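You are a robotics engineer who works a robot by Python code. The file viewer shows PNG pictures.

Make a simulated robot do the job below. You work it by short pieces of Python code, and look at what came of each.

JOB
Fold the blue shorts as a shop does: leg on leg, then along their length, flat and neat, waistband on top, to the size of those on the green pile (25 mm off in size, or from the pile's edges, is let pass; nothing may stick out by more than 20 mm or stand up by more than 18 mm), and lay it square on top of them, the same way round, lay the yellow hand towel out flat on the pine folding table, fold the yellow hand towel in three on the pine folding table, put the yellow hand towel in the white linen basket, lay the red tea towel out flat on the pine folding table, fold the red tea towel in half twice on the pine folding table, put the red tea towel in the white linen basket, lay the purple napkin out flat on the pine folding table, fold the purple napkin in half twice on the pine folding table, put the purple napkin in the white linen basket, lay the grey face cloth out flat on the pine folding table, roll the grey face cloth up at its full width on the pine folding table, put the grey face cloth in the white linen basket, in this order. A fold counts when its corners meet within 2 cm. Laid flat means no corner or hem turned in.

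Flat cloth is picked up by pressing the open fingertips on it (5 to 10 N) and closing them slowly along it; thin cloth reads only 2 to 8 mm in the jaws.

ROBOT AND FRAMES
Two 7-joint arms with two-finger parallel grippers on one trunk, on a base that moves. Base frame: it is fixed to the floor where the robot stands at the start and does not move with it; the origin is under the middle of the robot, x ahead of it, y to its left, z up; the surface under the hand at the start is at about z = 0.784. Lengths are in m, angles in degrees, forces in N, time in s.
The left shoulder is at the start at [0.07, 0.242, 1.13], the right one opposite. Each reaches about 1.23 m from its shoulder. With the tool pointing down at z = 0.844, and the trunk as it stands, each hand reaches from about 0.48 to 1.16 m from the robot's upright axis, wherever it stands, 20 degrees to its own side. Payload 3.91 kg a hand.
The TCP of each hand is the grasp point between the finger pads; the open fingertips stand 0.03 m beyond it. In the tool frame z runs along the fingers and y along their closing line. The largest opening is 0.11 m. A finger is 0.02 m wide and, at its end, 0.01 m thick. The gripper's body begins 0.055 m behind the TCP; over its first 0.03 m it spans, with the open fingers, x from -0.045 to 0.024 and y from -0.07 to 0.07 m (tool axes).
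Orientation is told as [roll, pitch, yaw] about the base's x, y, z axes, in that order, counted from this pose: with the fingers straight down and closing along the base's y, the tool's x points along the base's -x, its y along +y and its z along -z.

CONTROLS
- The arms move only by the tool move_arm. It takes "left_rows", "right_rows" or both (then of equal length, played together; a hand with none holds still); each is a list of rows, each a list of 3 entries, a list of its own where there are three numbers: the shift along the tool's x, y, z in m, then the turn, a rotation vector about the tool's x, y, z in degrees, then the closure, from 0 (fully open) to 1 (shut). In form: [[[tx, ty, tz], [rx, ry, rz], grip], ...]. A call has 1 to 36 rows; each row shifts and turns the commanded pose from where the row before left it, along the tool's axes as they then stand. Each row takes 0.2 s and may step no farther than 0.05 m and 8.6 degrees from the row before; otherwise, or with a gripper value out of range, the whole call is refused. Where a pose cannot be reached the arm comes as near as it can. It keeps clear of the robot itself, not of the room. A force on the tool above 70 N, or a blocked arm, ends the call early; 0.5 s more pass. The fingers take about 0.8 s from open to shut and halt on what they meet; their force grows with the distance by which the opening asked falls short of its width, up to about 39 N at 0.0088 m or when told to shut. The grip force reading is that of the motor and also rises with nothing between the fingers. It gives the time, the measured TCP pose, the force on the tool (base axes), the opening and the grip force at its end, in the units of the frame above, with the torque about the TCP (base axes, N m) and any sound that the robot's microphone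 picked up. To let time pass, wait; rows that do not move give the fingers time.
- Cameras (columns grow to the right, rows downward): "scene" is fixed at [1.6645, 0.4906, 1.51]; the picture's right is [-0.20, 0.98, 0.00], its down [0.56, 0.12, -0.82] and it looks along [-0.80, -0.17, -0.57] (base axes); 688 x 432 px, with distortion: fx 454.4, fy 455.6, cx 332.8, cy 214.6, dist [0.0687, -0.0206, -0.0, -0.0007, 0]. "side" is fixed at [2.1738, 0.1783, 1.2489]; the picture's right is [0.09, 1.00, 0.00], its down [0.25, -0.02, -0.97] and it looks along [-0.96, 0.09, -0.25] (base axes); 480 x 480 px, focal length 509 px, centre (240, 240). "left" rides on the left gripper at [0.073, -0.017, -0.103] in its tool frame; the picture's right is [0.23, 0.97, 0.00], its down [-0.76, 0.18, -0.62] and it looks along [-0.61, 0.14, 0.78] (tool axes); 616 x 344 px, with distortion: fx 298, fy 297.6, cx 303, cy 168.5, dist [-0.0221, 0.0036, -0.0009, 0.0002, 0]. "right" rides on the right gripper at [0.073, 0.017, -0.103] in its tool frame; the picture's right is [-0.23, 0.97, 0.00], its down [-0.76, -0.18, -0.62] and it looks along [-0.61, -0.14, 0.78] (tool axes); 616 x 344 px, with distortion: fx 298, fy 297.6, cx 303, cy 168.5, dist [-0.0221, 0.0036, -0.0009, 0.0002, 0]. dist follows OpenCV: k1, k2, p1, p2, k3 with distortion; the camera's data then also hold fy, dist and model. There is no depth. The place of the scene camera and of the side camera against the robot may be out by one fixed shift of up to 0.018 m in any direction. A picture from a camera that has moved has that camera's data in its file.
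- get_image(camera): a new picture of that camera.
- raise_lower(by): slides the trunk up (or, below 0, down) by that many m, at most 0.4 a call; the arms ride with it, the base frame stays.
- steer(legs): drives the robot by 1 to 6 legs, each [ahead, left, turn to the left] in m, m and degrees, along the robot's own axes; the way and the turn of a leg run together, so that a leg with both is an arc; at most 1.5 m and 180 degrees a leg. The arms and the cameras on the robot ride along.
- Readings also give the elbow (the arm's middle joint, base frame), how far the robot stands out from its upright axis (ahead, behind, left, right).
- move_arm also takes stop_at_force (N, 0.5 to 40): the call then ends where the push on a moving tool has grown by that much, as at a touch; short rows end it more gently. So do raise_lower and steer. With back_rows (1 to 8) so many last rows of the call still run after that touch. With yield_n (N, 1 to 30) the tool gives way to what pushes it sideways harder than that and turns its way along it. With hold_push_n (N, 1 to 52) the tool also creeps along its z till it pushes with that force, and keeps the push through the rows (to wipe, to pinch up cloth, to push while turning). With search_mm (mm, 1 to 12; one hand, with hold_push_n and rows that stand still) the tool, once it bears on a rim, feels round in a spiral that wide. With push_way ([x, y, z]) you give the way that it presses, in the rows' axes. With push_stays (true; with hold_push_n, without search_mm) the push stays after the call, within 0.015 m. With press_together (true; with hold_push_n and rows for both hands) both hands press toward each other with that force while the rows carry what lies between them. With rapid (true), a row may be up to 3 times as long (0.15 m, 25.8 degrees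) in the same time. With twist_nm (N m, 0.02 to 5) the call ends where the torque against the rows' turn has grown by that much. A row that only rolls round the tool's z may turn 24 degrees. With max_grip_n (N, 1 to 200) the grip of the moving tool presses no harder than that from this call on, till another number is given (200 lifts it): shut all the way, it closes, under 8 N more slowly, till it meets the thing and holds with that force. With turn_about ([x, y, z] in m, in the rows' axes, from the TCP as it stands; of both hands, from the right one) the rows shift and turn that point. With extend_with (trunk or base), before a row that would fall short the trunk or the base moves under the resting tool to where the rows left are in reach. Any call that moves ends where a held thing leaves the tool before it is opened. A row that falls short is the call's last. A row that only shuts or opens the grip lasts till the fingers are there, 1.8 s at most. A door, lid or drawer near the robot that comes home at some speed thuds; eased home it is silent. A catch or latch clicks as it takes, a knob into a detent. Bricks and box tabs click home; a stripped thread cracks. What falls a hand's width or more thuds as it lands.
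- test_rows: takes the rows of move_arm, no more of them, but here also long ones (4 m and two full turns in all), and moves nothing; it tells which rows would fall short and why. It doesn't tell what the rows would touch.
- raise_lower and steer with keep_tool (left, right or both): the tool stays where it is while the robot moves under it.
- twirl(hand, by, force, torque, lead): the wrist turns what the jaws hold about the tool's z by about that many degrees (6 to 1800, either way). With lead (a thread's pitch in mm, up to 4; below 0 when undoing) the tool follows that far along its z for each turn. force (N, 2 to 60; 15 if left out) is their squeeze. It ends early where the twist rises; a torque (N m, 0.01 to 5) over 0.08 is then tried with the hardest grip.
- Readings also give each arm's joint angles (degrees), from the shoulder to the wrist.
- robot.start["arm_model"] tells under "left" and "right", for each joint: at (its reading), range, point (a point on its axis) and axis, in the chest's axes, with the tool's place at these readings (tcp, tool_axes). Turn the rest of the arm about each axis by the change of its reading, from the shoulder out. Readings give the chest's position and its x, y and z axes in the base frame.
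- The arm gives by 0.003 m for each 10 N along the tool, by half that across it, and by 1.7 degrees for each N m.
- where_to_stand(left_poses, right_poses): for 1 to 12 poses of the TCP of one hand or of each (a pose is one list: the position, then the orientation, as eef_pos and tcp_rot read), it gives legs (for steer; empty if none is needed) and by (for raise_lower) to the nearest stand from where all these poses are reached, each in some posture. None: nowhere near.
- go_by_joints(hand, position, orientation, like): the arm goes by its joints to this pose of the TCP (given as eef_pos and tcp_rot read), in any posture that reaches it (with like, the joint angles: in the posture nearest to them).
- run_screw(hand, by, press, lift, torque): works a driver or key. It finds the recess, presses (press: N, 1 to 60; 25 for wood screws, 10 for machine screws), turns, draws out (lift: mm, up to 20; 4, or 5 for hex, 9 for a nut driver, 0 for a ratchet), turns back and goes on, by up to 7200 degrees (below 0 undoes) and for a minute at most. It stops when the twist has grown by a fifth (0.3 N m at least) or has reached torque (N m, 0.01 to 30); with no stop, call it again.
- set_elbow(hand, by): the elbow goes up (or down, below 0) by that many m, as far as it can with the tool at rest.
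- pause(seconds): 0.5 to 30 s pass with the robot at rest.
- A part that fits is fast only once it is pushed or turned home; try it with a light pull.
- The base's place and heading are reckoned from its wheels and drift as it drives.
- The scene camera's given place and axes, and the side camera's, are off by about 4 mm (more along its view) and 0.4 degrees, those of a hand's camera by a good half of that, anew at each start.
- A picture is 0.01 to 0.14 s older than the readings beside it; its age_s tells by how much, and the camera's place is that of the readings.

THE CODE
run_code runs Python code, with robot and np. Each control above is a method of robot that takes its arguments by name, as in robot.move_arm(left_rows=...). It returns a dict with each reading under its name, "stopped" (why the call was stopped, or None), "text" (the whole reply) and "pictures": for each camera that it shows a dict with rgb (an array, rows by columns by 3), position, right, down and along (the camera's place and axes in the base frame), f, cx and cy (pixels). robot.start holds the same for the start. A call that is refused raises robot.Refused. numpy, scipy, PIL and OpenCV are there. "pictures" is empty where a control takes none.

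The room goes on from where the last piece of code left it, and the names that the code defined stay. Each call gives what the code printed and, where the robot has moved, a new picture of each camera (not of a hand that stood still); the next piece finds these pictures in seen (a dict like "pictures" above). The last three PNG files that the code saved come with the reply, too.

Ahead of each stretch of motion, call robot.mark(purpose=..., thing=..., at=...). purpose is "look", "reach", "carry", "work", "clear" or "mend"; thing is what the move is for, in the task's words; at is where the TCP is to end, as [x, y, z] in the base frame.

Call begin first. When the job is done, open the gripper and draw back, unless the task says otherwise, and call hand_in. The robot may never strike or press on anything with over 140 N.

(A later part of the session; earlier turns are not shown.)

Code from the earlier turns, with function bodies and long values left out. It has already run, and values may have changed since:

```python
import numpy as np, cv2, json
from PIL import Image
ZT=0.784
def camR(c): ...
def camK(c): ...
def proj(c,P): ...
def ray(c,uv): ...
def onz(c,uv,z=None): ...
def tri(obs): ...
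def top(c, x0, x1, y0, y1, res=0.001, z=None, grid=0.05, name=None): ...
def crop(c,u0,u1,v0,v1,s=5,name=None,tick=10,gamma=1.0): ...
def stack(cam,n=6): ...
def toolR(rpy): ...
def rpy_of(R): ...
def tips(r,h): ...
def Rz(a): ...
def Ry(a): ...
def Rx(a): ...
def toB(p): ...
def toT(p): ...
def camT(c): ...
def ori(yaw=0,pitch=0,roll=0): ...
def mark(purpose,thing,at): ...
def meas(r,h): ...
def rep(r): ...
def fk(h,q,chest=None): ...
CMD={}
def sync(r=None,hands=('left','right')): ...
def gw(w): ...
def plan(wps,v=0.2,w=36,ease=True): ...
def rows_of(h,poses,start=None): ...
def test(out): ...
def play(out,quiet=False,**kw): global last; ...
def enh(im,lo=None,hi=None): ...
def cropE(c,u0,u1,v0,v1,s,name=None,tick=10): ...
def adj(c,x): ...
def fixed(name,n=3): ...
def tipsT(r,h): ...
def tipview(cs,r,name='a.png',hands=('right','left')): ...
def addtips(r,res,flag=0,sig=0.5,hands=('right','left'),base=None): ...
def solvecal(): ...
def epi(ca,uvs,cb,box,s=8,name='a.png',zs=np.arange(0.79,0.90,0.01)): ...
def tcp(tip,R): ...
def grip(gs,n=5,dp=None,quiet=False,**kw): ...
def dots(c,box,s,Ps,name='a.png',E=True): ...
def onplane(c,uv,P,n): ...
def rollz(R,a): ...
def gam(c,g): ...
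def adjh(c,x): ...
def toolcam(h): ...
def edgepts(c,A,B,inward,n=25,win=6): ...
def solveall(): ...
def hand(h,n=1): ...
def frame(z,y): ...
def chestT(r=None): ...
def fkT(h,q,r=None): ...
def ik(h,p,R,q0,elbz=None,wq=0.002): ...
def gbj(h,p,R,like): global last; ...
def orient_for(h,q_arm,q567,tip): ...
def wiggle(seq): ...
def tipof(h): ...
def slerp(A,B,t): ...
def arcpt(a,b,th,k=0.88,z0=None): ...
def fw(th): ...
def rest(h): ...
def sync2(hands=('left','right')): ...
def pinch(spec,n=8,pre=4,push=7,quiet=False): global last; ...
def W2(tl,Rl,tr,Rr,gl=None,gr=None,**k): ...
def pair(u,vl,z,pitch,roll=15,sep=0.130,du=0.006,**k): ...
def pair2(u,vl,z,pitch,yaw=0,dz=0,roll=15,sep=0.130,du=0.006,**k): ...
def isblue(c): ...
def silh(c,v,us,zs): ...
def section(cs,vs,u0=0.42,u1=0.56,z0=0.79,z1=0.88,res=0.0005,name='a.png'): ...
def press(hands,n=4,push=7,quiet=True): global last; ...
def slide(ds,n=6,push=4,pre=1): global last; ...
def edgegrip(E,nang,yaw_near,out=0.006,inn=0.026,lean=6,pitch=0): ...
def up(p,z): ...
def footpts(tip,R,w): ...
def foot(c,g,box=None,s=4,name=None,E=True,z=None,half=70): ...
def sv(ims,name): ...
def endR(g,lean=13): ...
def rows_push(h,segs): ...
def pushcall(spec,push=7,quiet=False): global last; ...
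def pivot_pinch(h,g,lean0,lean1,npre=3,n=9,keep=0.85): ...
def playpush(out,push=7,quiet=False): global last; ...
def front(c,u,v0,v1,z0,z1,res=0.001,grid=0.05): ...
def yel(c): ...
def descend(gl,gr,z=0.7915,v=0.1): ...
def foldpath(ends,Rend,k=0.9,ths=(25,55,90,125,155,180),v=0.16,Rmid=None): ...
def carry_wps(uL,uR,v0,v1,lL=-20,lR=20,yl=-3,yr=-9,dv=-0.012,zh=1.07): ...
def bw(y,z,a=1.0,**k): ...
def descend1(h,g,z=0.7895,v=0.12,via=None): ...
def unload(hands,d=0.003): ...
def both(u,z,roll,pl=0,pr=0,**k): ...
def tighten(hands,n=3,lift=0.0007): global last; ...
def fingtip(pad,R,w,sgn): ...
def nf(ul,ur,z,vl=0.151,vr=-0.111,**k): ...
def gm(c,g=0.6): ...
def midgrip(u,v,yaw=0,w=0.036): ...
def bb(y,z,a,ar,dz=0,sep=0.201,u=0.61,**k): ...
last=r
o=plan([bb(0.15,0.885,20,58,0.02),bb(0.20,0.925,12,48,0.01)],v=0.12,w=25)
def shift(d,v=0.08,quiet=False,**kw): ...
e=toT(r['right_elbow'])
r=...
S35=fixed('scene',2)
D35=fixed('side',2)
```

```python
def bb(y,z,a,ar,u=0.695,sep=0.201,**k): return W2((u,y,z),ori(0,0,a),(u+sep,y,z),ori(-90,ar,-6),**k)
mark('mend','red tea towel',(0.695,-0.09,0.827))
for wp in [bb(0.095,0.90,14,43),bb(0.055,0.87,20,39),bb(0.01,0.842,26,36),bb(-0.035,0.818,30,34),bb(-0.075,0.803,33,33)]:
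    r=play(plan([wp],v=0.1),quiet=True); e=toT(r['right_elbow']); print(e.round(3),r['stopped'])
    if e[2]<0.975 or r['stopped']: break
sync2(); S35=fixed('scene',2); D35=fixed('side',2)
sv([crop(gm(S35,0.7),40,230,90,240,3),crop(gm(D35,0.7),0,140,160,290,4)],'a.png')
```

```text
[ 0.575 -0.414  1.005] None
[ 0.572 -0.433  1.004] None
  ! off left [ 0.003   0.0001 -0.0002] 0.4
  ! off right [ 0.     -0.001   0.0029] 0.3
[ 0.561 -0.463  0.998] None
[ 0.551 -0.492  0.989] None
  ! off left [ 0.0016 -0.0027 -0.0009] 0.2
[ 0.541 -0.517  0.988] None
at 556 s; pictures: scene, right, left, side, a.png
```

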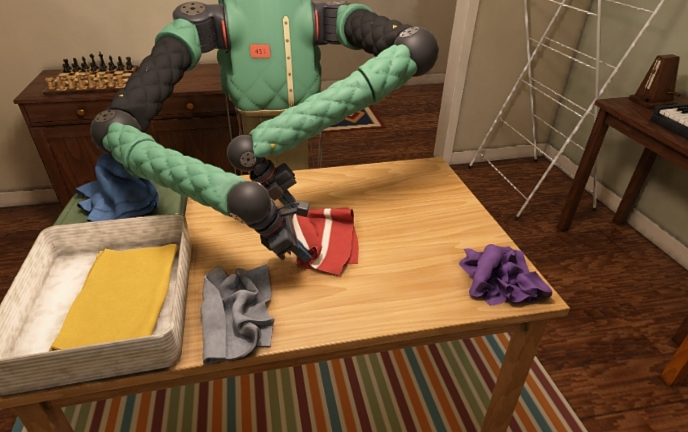

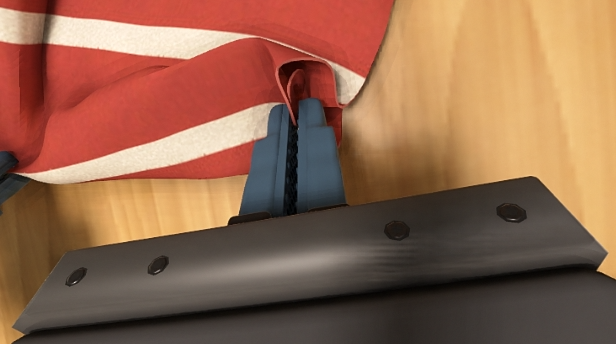

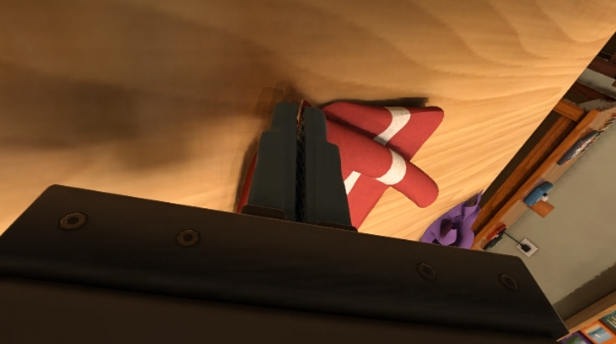

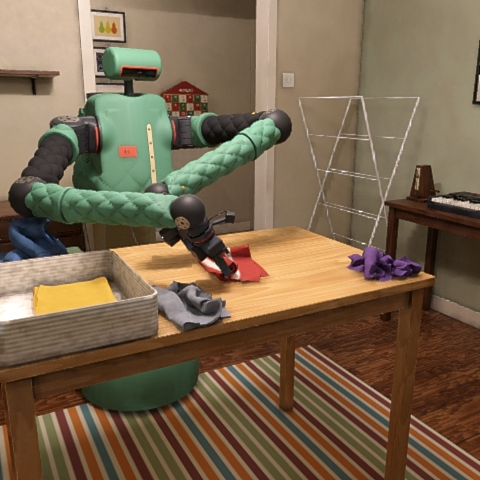

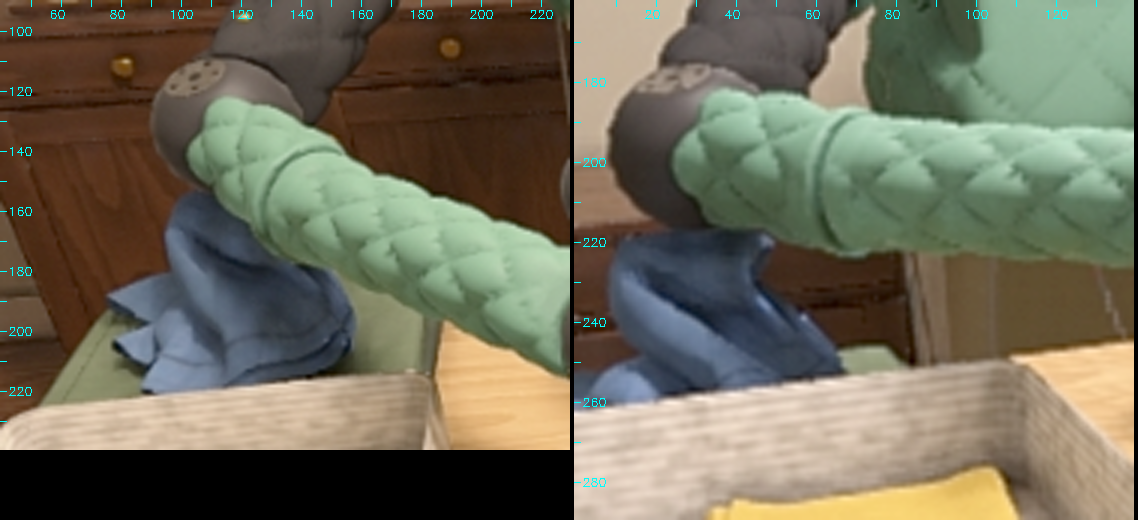

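```python
tl=tipof('left'); tr=tipof('right'); Rl=ori(0,0,28); Rr=CMD['right'][1]
mark('clear','red tea towel',(0.69,-0.08,0.92))
o=plan([W2(tl+[0,-0.008,0.005],Rl,tr+[0.012,0,0.002],Rr,gw(0.036),gw(0.045),n=3),
        W2(tl+[0,-0.02,0.03],Rl,tr+[0.014,-0.012,0.025],Rr,gw(0.05),gw(0.06),n=2),
        W2((0.68,-0.06,0.90),ori(0,0,5),tr+[0.014,-0.02,0.05],ori(-90,42,-6),gw(0.05),gw(0.06))],v=0.12)
r=play(o); sync2(); S36=fixed('scene',3); D36=fixed('side',3)
sv([top(S36,0.62,1.0,-0.18,0.16,0.0007,ZT+0.004,0.05),crop(gm(S36,0.7),40,230,90,240,3)],'a.png')
print(last['right_joint angles'],last['left_joint angles'])
```

```text
t 558.8 stopped: None
L [ 0.6801 -0.0623  0.9291] ypr [-0.2  0.3  5. ] F [ 0.4 -0.4 -0.8] w 0.0502 g 0.1 q [98, 29, -100, 107, 94, -86, 77] elb [0.54 0.39 1.18]
R [ 0.9139 -0.1174  0.8772] ypr [-89.8  41.7  -5.6] F [-0.1  0.1 -0.6] w 0.0601 g 0.0 q [72, 27, -71, 71, -72, 73, -56] elb [ 0.53 -0.54  0.99]
chest [-0.02  -0.077  1.13 ]
  > left joints allow a turn about the tool's z of: [250.0, -90.0]
  > right joints allow a turn about the tool's z of: [260.0, -110.0]
  > stops so far: 2
[71.9, 27.4, -70.7, 70.8, -71.9, 73.2, -56.4] [97.5, 28.8, -100.5, 107.3, 93.6, -86.5, 77.2]
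at 559 s; pictures: scene, right, left, side, a.png
```

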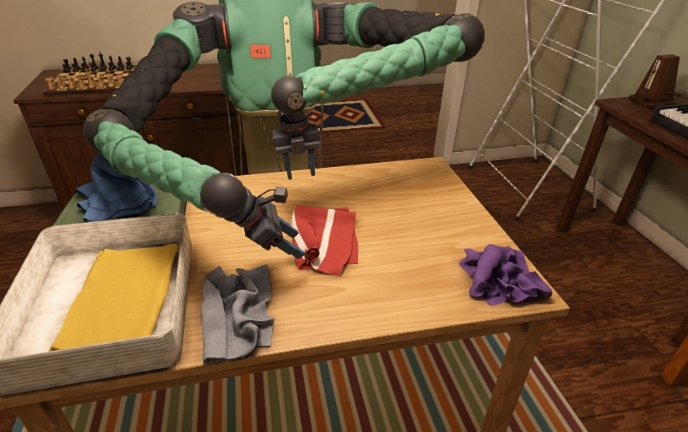

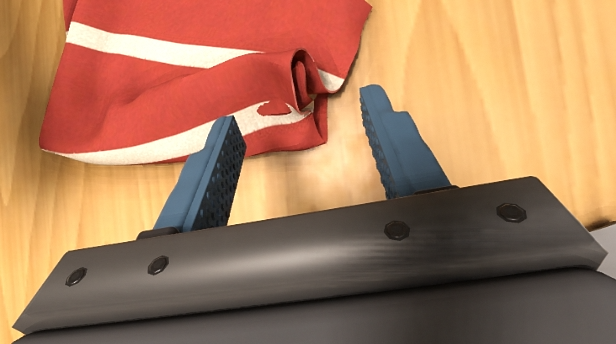

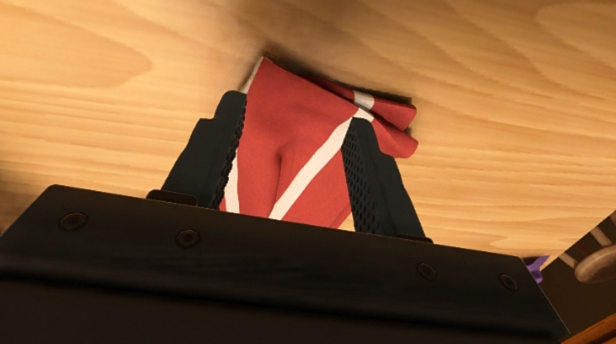

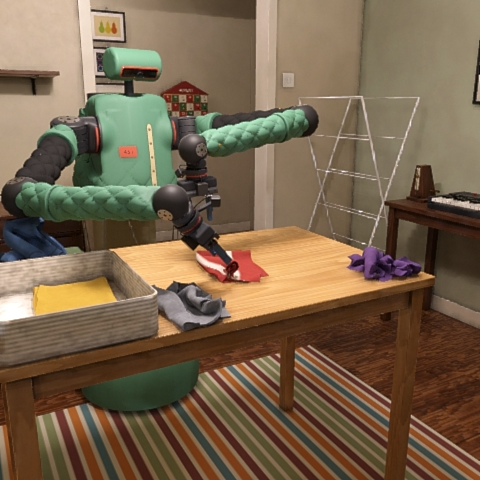

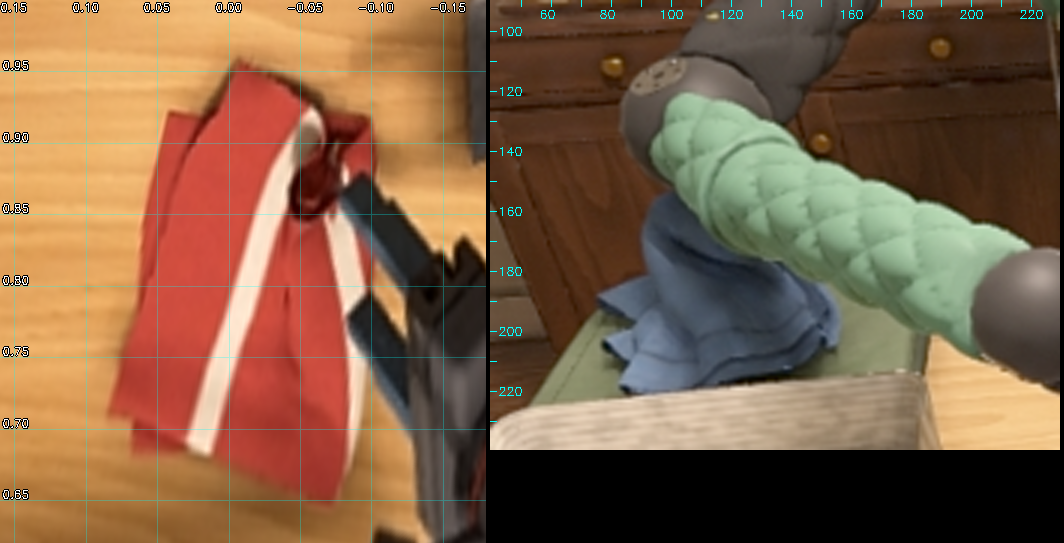

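```python
R=ori(-90,-15,0)
o=plan([{'left':(tcp((0.64,-0.16,0.97),ori(-45,-6,0)),ori(-45,-6,0),None)},{'left':(tcp((0.59,-0.29,0.98),R),R,gw(0.09))}],v=0.15,w=41)
t=test(o); print(t)
if 'every row' in t:
    mark('mend','blue shorts',(0.59,-0.28,1.0))
    r=play(o); sync2(); L37=hand('left',4); S37=fixed('scene',3); D37=fixed('side',3)
    Image.fromarray(cv2.resize(gm(L37,0.7)['rgb'],None,fx=2,fy=2,interpolation=cv2.INTER_CUBIC)).save('a.png')
```

```text
every row is in reach
t 562.4 stopped: None
L [ 0.5913 -0.2816  1.0082] ypr [-89.8 -15.3   0.2] F [0.2 0.2 0.5] w 0.0901 g 0.1 q [95, 15, -88, 108, 94, -76, 3] elb [0.58 0.27 1.17]
R [ 0.9138 -0.1178  0.8771] ypr [-89.8  41.9  -5.6] F [-0.2  0.1  0.2] w 0.0601 g 0.0 q [72, 28, -71, 71, -71, 73, -56] elb [ 0.53 -0.54  0.99]
chest [-0.02  -0.078  1.13 ]
  > left joints allow a turn about the tool's z of: [170.0, -170.0]
  > stops so far: 2
at 562 s; pictures: scene, left, side, a.png
```

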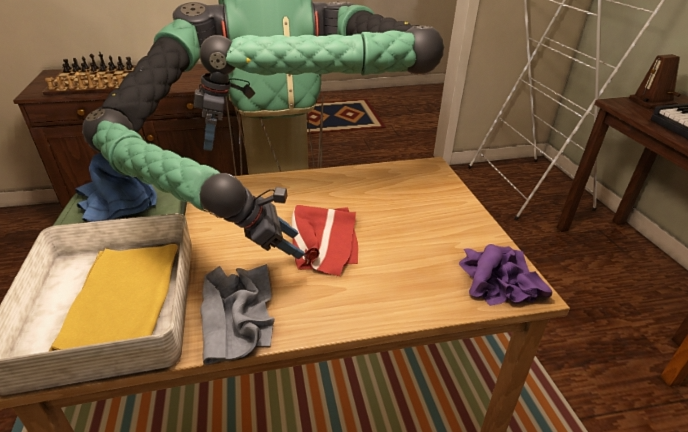

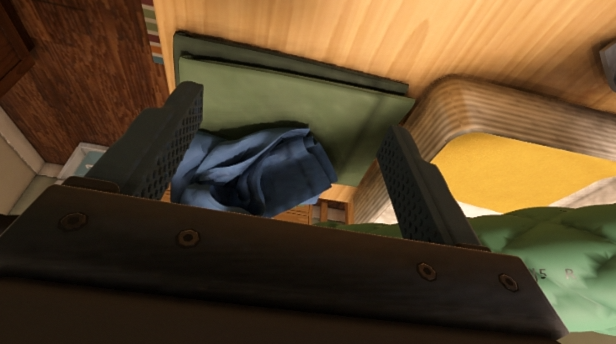

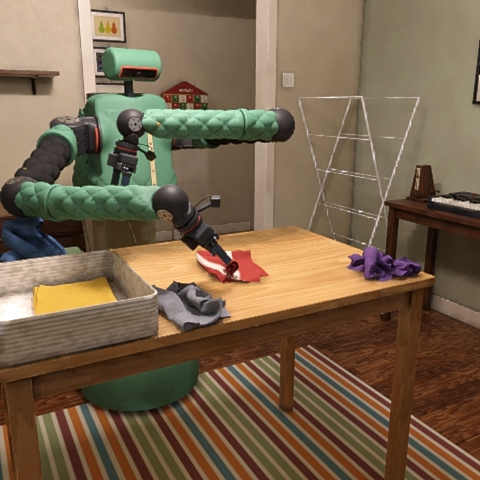

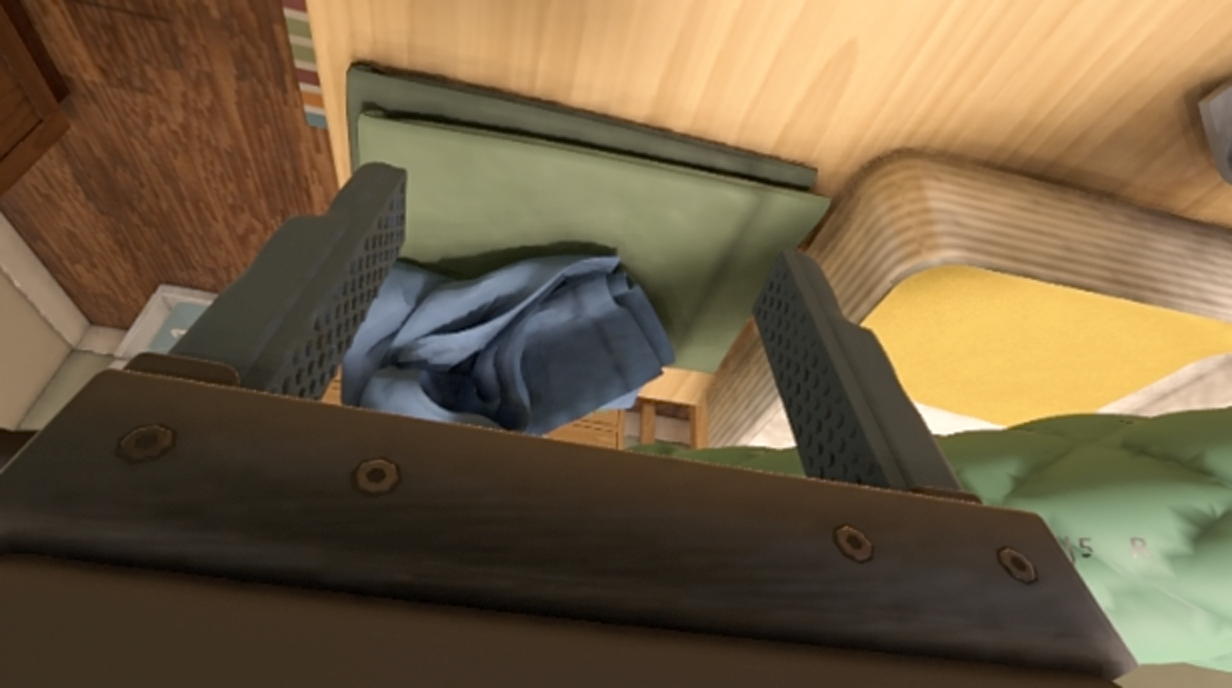

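```python
R=ori(-90,0,0)
o=plan([{'right':(tcp((0.94,-0.17,0.90),ori(-90,25,-3)),ori(-90,25,-3),None)},{'right':(tcp((0.99,-0.34,0.92),R),R,None)}],v=0.12,w=25)
t=test(o); print(t)
if 'every row' in t:
    mark('mend','blue shorts',(0.99,-0.34,0.95))
    r=play(o); sync2(); L37=hand('left',4); S37=fixed('scene',3); D37=fixed('side',3)
    sv([crop(gm(L37,0.7),150,400,60,230,3),crop(gm(S37,0.7),40,200,70,240,3),crop(gm(D37,0.7),0,110,140,280,4)],'a.png')
```

```text
every row is in reach
t 565.9 stopped: None
L [ 0.5913 -0.2816  1.0082] ypr [-89.8 -15.3   0.2] F [ 0.1  0.3 -0.4] w 0.0901 g 0.1 q [95, 15, -88, 108, 94, -76, 3] elb [0.58 0.27 1.17]
R [ 0.9907 -0.3366  0.9489] ypr [-90.1   0.2  -0.1] F [-0.3  0.1  0.8] w 0.0601 g 0.0 q [89, 30, -86, 60, -92, 92, -60] elb [ 0.55 -0.55  1.12]
chest [-0.02  -0.079  1.13 ]
  > right joints allow a turn about the tool's z of: [230.0, -110.0]
  > stops so far: 2
  ! off right [ 0.0007  0.0034 -0.0011] 0.2
at 567 s; pictures: scene, right, side, a.png
```

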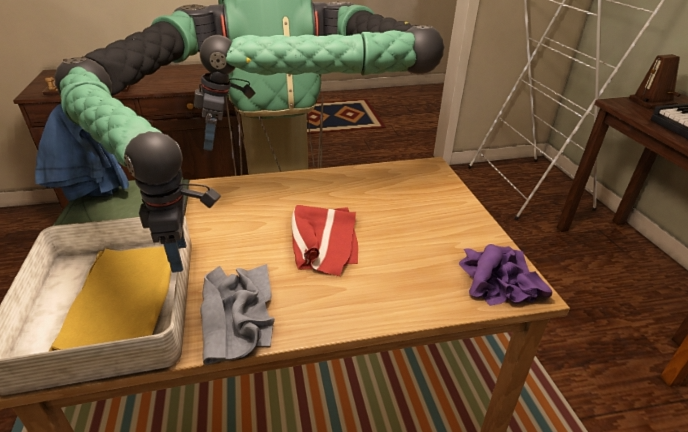

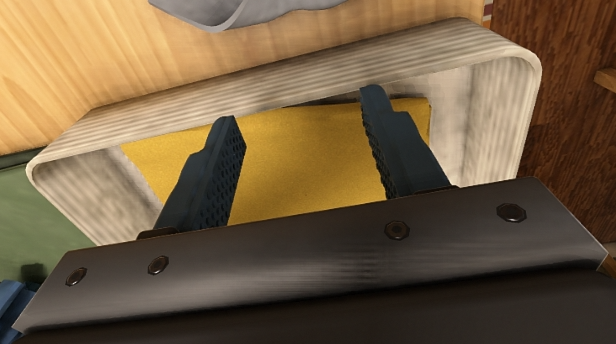

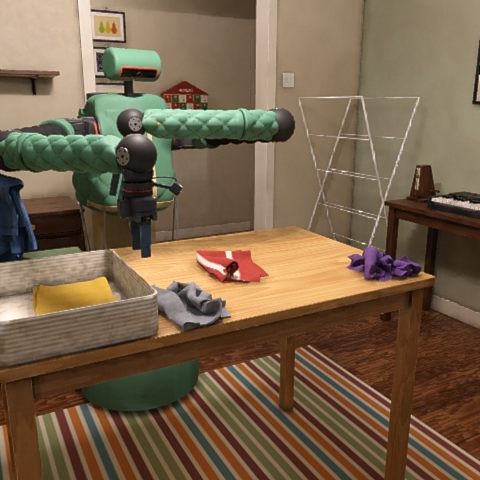

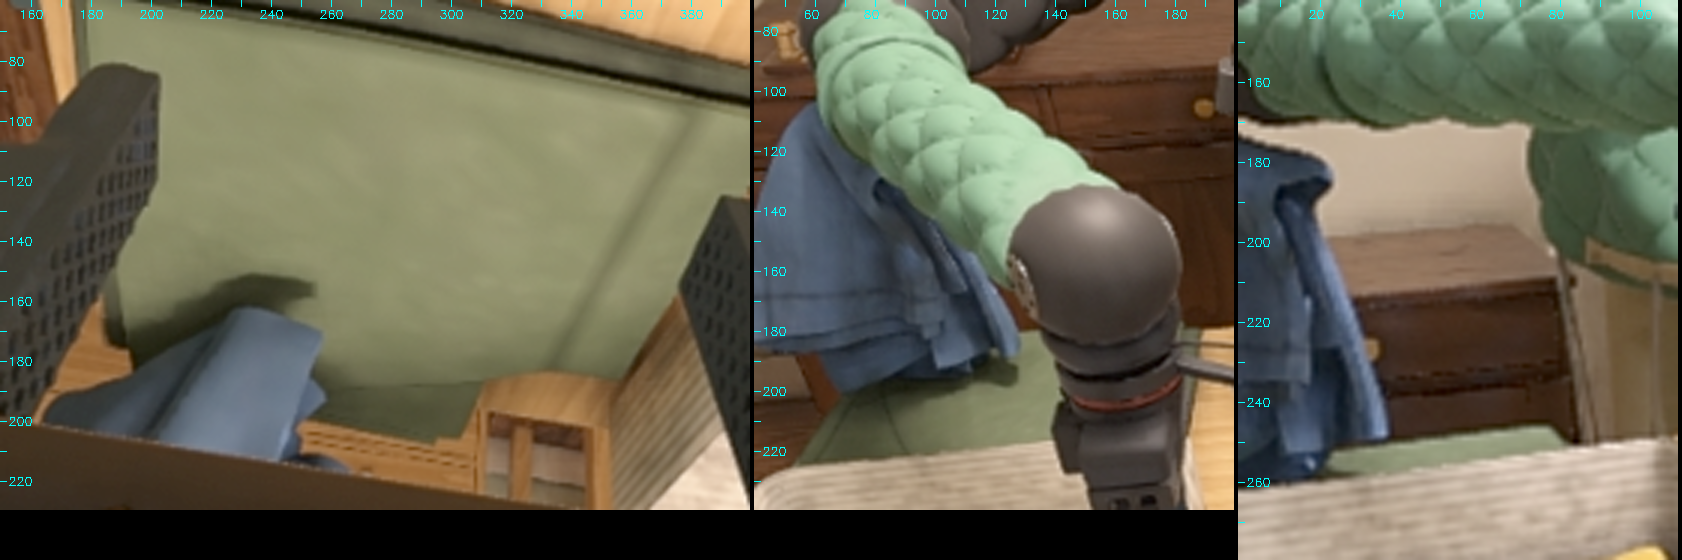

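```python
R=ori(-90,-68,0)
o=plan([{'left':(tcp((0.565,-0.37,1.0),R),R,gw(0.08))}],v=0.12,w=30)
t=test(o); print(t)
if 'every row' in t:
    r=play(o); sync2(); L37=hand('left',4); S37=fixed('scene',3); D37=fixed('side',3)
    sv([crop(gm(L37,0.7),150,450,0,230,3),crop(gm(S37,0.7),30,160,70,220,4)],'a.png')
```

```text
every row is in reach
t 569.4 stopped: None
L [ 0.5664 -0.3416  1.01  ] ypr [-89.9 -67.5  -0.1] F [-0.1  0.1 -0.4] w 0.0802 g 0.1 q [73, 21, -78, 116, 75, -34, 3] elb [0.55 0.32 0.99]
R [ 0.9906 -0.3368  0.9488] ypr [-90.1   0.2  -0.1] F [ 0.4  0.3 -0.3] w 0.0601 g 0.2 q [89, 30, -86, 59, -92, 92, -60] elb [ 0.54 -0.55  1.12]
chest [-0.019 -0.077  1.132]
  > left joints allow a turn about the tool's z of: [360.0, -190.0]
  > stops so far: 2
at 569 s; pictures: scene, left, side, a.png
```

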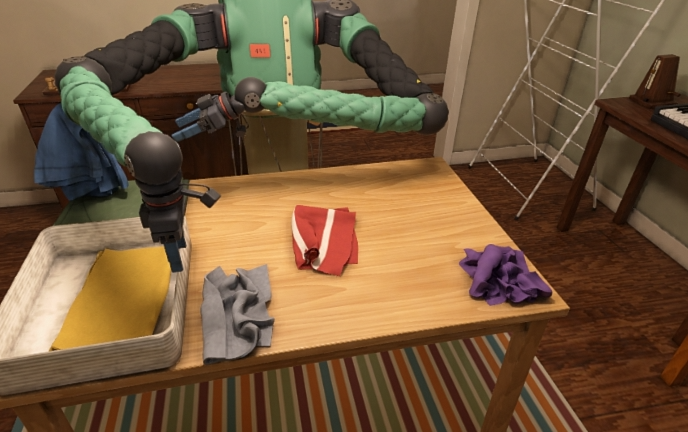

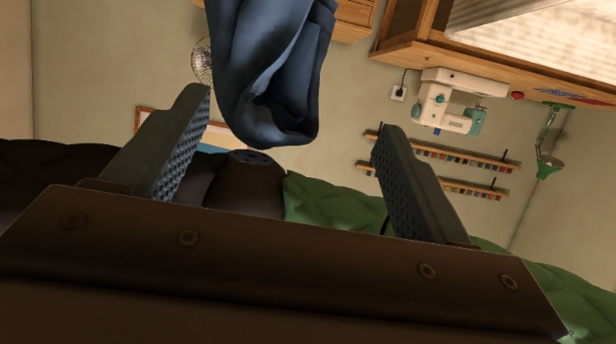

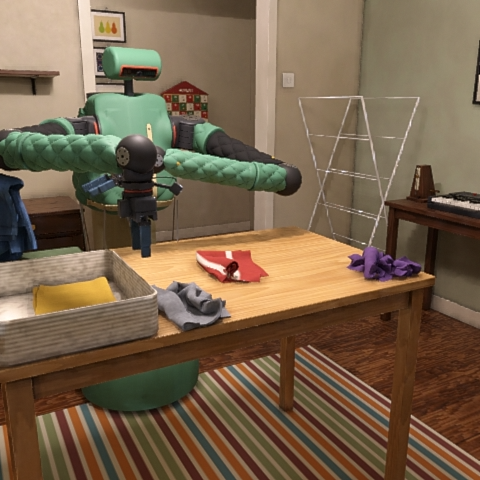

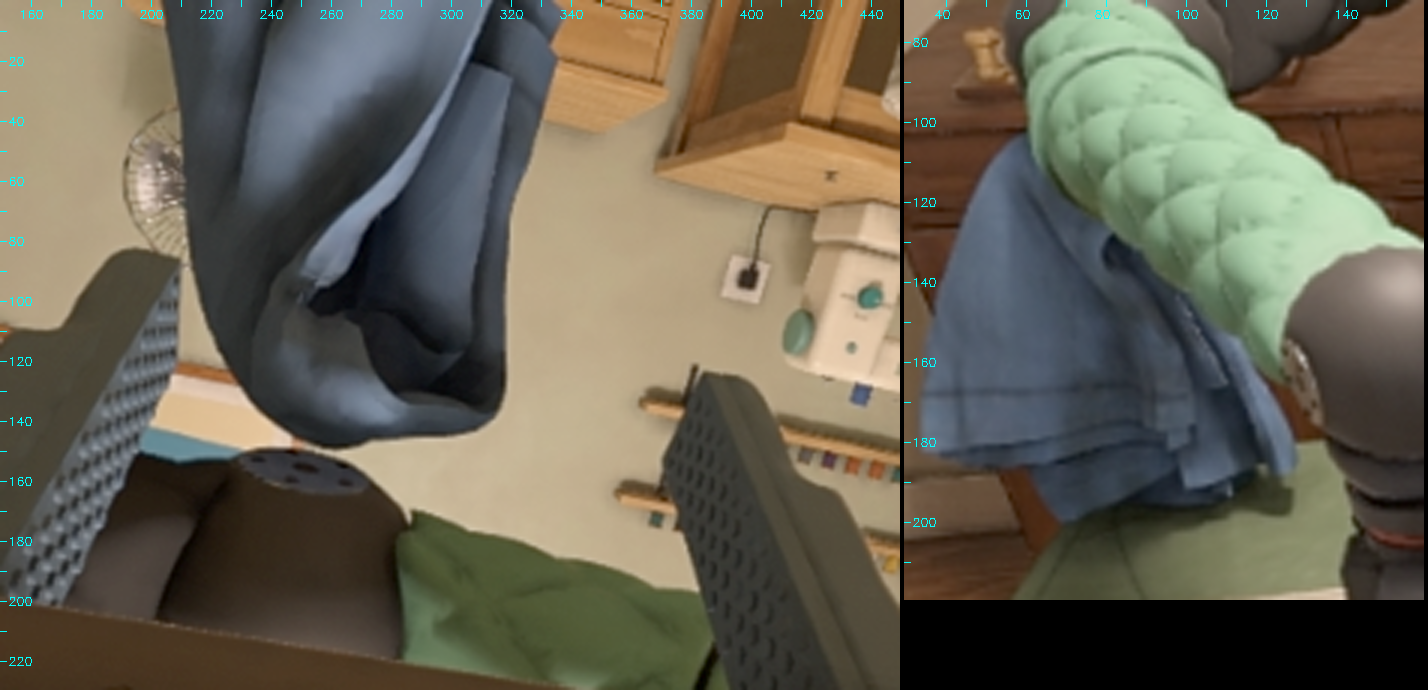

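```python
def onv(c,uv,v):
    D=ray(c,uv); t=(v-c['position'][1])/D[:,1]; return (c['position']+D*t[:,None]).squeeze()
for v in (-0.48,-0.50,-0.52): print(v,onv(L37,[(315,137),(262,148),(225,122),(250,95),(318,80),(215,80)],v).round(3).tolist())
Ps=[onv(L37,[(315,137)],v) for v in (-0.46,-0.48,-0.50,-0.52,-0.54)]
sv([dots(gm(D37,0.7),(0,70,160,270),6,Ps,None,False),dots(gm(S37,0.7),(30,140,80,210),5,Ps,None,False)],'a.png'); print(toT(last['right_elbow']))
```

```text
-0.48 [[0.593, -0.48, 1.024], [0.548, -0.48, 1.043], [0.513, -0.48, 1.027], [0.53, -0.48, 1.0], [0.584, -0.48, 0.975], [0.5, -0.48, 0.994]]
-0.5 [[0.596, -0.5, 1.027], [0.548, -0.5, 1.048], [0.51, -0.5, 1.03], [0.529, -0.5, 1.001], [0.587, -0.5, 0.975], [0.496, -0.5, 0.995]]
-0.52 [[0.6, -0.52, 1.03], [0.548, -0.52, 1.053], [0.508, -0.52, 1.034], [0.527, -0.52, 1.003], [0.59, -0.52, 0.975], [0.493, -0.52, 0.996]]
[ 0.5449366  -0.55399007  1.1203    ]
at 569 s; pictures: a.png
```

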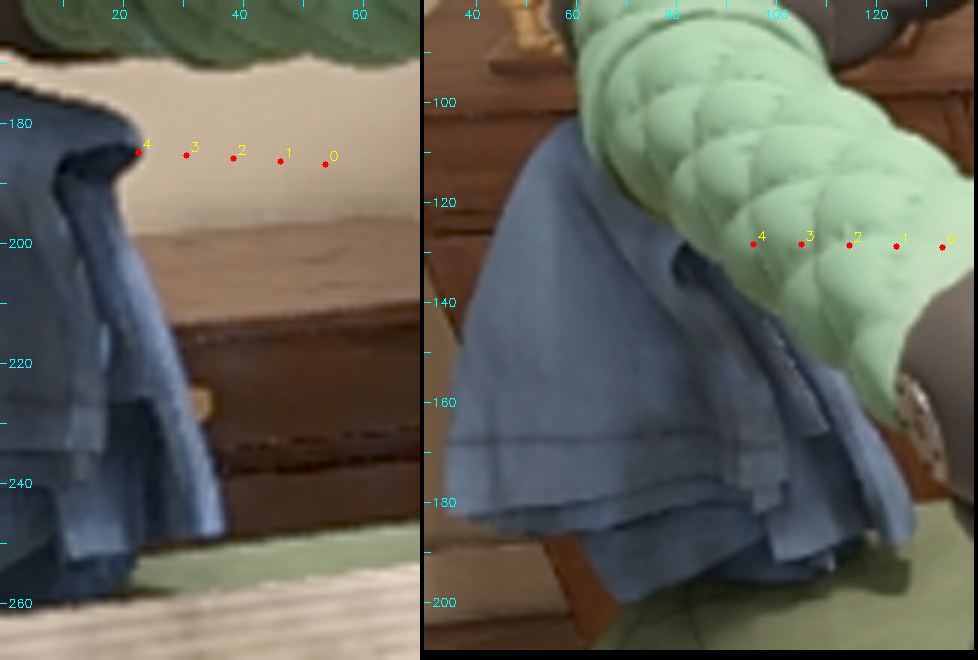

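```python
R=ori(-90,0,0); Rl=ori(-90,-55,0)
o=plan([W2((0.595,-0.385,1.0),Rl,(0.97,-0.33,1.09),R,gw(0.06),None)],v=0.12,w=25)
t=test(o); print(t)
if 'every row' in t:
    r=play(o); robot.pause(seconds=1.0); sync2(); L37=hand('left',3); S37=fixed('scene',3); D37=fixed('side',3)
    sv([crop(gm(L37,0.7),150,450,0,230,3),crop(gm(S37,0.7),10,160,30,200,4),crop(gm(D37,0.7),0,70,110,260,4)],'a.png')
```

```text
every row is in reach
t 572.2 stopped: None
L [ 0.5977 -0.363   1.0176] ypr [-90.  -55.5  -0.3] F [ 0.1 -0.1 -0.1] w 0.0604 g 0.0 q [80, 17, -80, 110, 82, -44, 1] elb [0.57 0.29 1.04]
R [ 0.97   -0.3316  1.1213] ypr [-89.6   0.1   0. ] F [-0.3 -0.4  0.2] w 0.0601 g 0.1 q [98, 30, -84, 61, -89, 102, -59] elb [ 0.54 -0.56  1.2 ]
chest [-0.018 -0.08   1.133]
  > left joints allow a turn about the tool's z of: [170.0, -190.0]
  > right joints allow a turn about the tool's z of: [230.0, -110.0]
  > stops so far: 2
  ! off left [ 0.0027 -0.0026  0.0004] 0.6
at 577 s; pictures: scene, right, left, side, a.png
```

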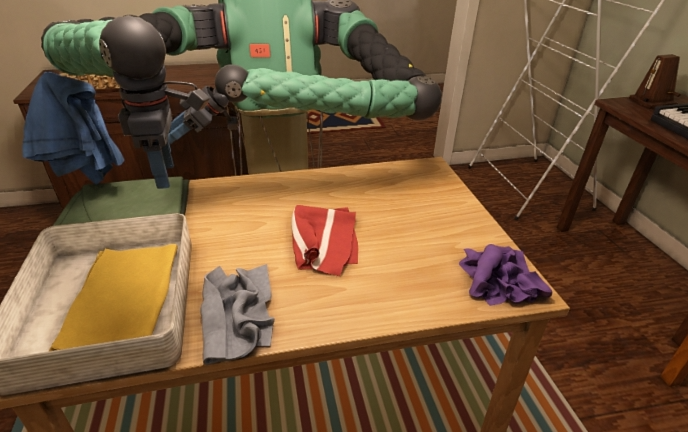

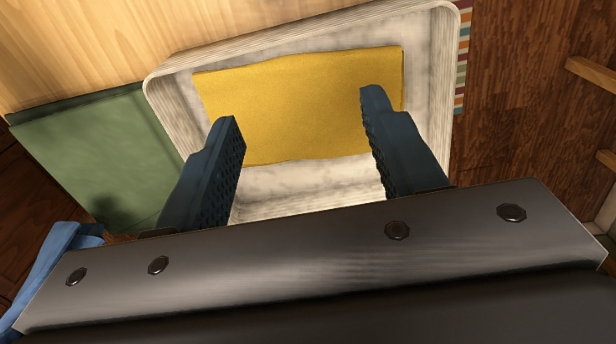

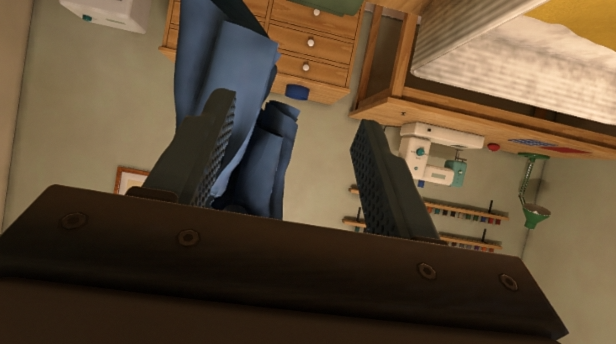

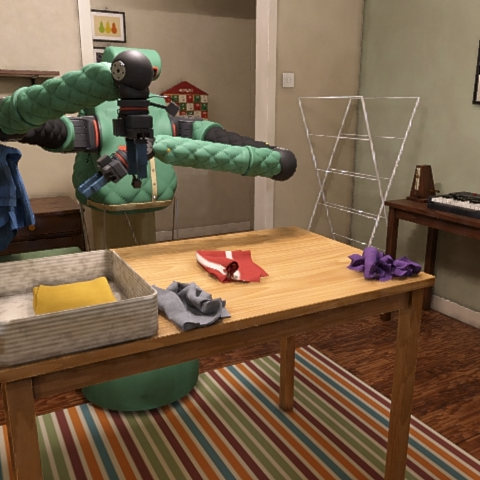

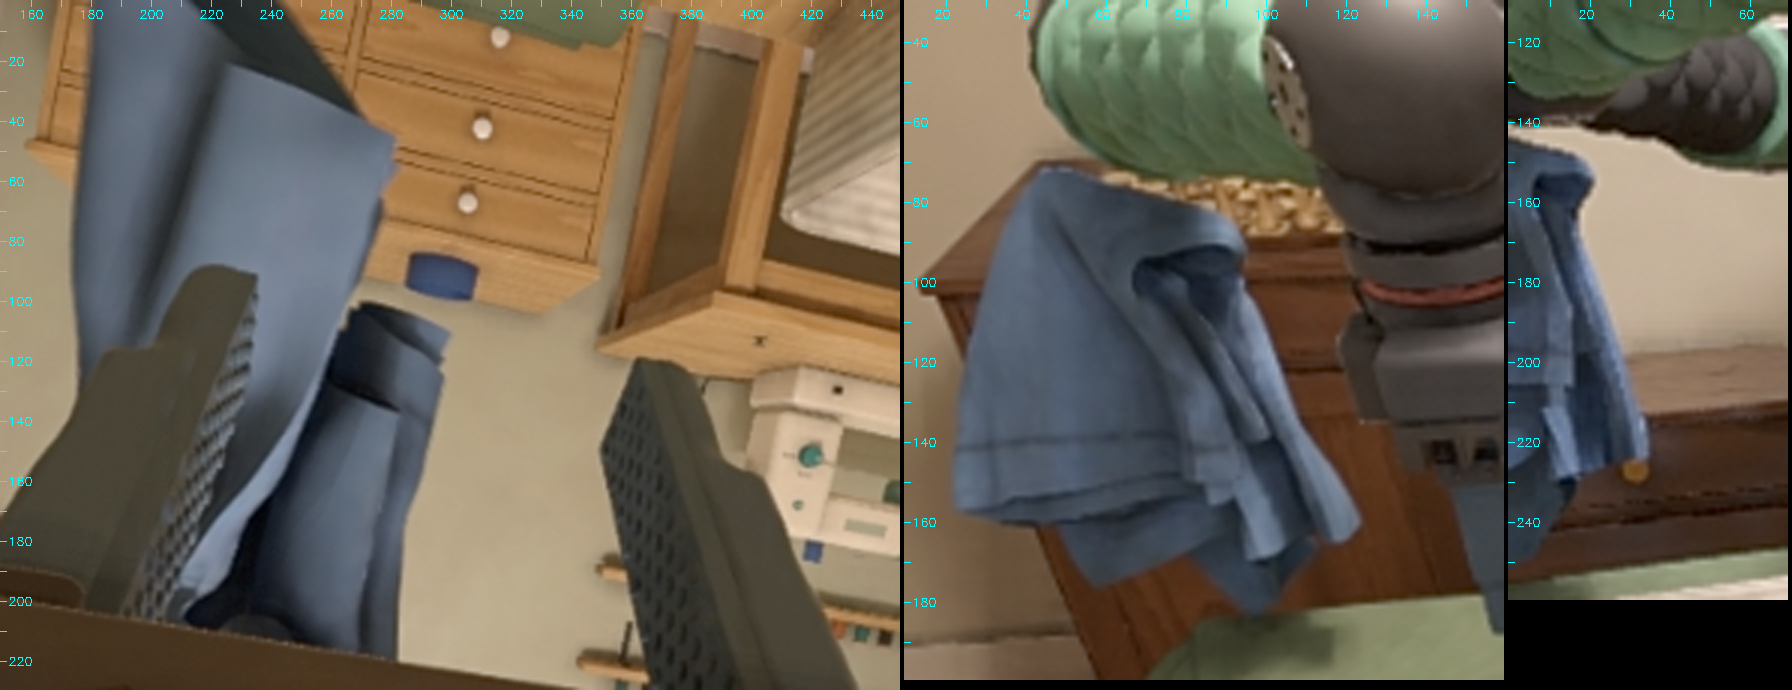

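```python
print('outer',tri([(S37,(88,155)),(D37,(15,206)),(L37,(298,112))]))
print('outer2',tri([(S37,(92,153)),(D37,(15,205)),(L37,(297,124))]))
print('inner',tri([(S37,(100,140)),(L37,(283,135))]))
print('hem',tri([(S37,(123,160)),(D37,(34,223)),(L37,(281,45))]))
print('hem2',tri([(S37,(97,169)),(D37,(12,228))]))
print('wbR',onz(S37,[(23,155)],0.95))
sv([cropE(L37,230,320,80,220,5),cropE(S37,65,130,110,185,9),cropE(D37,0,45,170,245,9)],'a.png')
```

```text
outer (array([ 0.61354255, -0.56814969,  0.97542198]), [[1.1, -1.9], [-1.0, 1.8], [1.7, 1.3]])
outer2 (array([ 0.6143118 , -0.56319561,  0.98242613]), [[-1.7, -2.5], [0.7, 0.1], [2.6, -4.7]])
inner (array([ 0.59899791, -0.53937804,  1.00259873]), [[-0.1, -0.5], [0.6, -1.0]])
hem (array([ 0.57662665, -0.51468252,  0.92557743]), [[-1.9, 2.3], [1.7, -1.7], [-3.6, -0.5]])
hem2 (array([ 0.5767626 , -0.57667733,  0.91241842]), [[-0.3, -0.3], [0.2, 0.2]])
wbR [ 0.54604225 -0.74295926  0.95      ]
at 577 s; pictures: a.png
```

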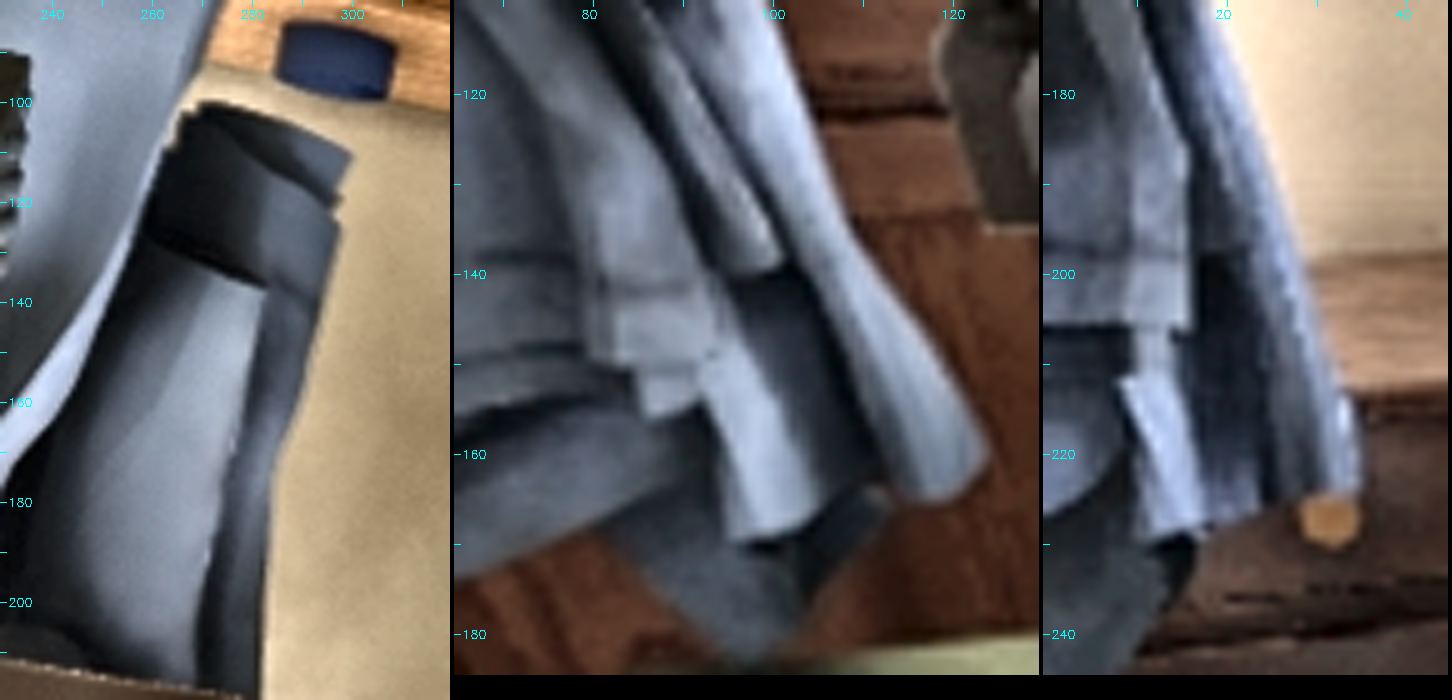

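```python
r=robot.raise_lower(by=0.18); last=r; rep(r); sync(r); sync2(); CMD['left'][2]=gw(0.06); CMD['right'][2]=gw(0.06)
Rg=ori(-110,-96,0); ax=Rg[:,2]; print(ax)
G=np.array([0.607,-0.585,0.99+0.18])
o=plan([{'left':(tcp(G-ax*0.11,Rg),Rg,gw(0.04))}],v=0.1,w=25)
t=test(o); print(t)
if 'every row' in t:
    n=len(o['left']); r=play({'left':o['left'][:n//2]})
    if toT(r['left_elbow'])[2]>1.08: r=play({'left':o['left'][n//2:]})
    sync2(); L38=hand('left',3); S38=fixed('scene',3); D38=fixed('side',3)
    sv([cropE(L38,200,400,20,220,3),cropE(S38,0,160,0,140,4),cropE(D38,0,90,60,200,4)],'a.png')
```

```text
t 579.4 stopped: None
L [ 0.5982 -0.3625  1.1968] ypr [-90.  -55.2  -0.5] F [ 0.1 -0.  -0.5] w 0.0604 g 0.1 q [80, 17, -80, 109, 83, -44, 1] elb [0.57 0.29 1.22]
R [ 0.9684 -0.3329  1.2997] ypr [-89.6   0.1   0. ] F [0.5 0.1 0.2] w 0.0601 g 0.0 q [99, 30, -85, 60, -88, 102, -59] elb [ 0.54 -0.55  1.38]
chest [-0.019 -0.078  1.308]
  > stops so far: 2
[-0.34014652 -0.93454489  0.10452846]
every row is in reach
t 582.2 stopped: None
L [ 0.6275 -0.4078  1.1778] ypr [-92.7 -75.4  -7.6] F [-0.6 -0.3 -0.4] w 0.0507 g 0.1 q [66, 12, -71, 99, 102, -37, -32] elb [0.55 0.24 1.09]
R [ 0.9689 -0.3314  1.2989] ypr [-89.6   0.1   0. ] F [-0.4  0.5 -0.2] w 0.0601 g 0.1 q [99, 30, -85, 61, -88, 102, -59] elb [ 0.54 -0.55  1.38]
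chest [-0.019 -0.079  1.308]
  > left joints allow a turn about the tool's z of: [140.0, -240.0]
  > stops so far: 2
  ! off left [0.0028 0.001  0.0012] 0.3
t 584.3 stopped: None
L [ 0.6563 -0.4531  1.1526] ypr [  66.3  -84.4 -176.2] F [-0.3  0.3 -0.5] w 0.0404 g 0.2 q [50, 0, -56, 84, 122, -48, -66] elb [0.48 0.14 0.98]
R [ 0.9688 -0.3317  1.299 ] ypr [-89.6   0.2   0. ] F [-0.4  0.1  0.6] w 0.0601 g 0.1 q [98, 30, -85, 61, -88, 102, -59] elb [ 0.54 -0.55  1.38]
chest [-0.02  -0.081  1.31 ]
  > left joints allow a turn about the tool's z of: [110.0, -260.0]
  > stops so far: 2
  ! off left [ 0.0016  0.001  -0.0028] 0.6
at 585 s; pictures: scene, right, left, side, a.png
```

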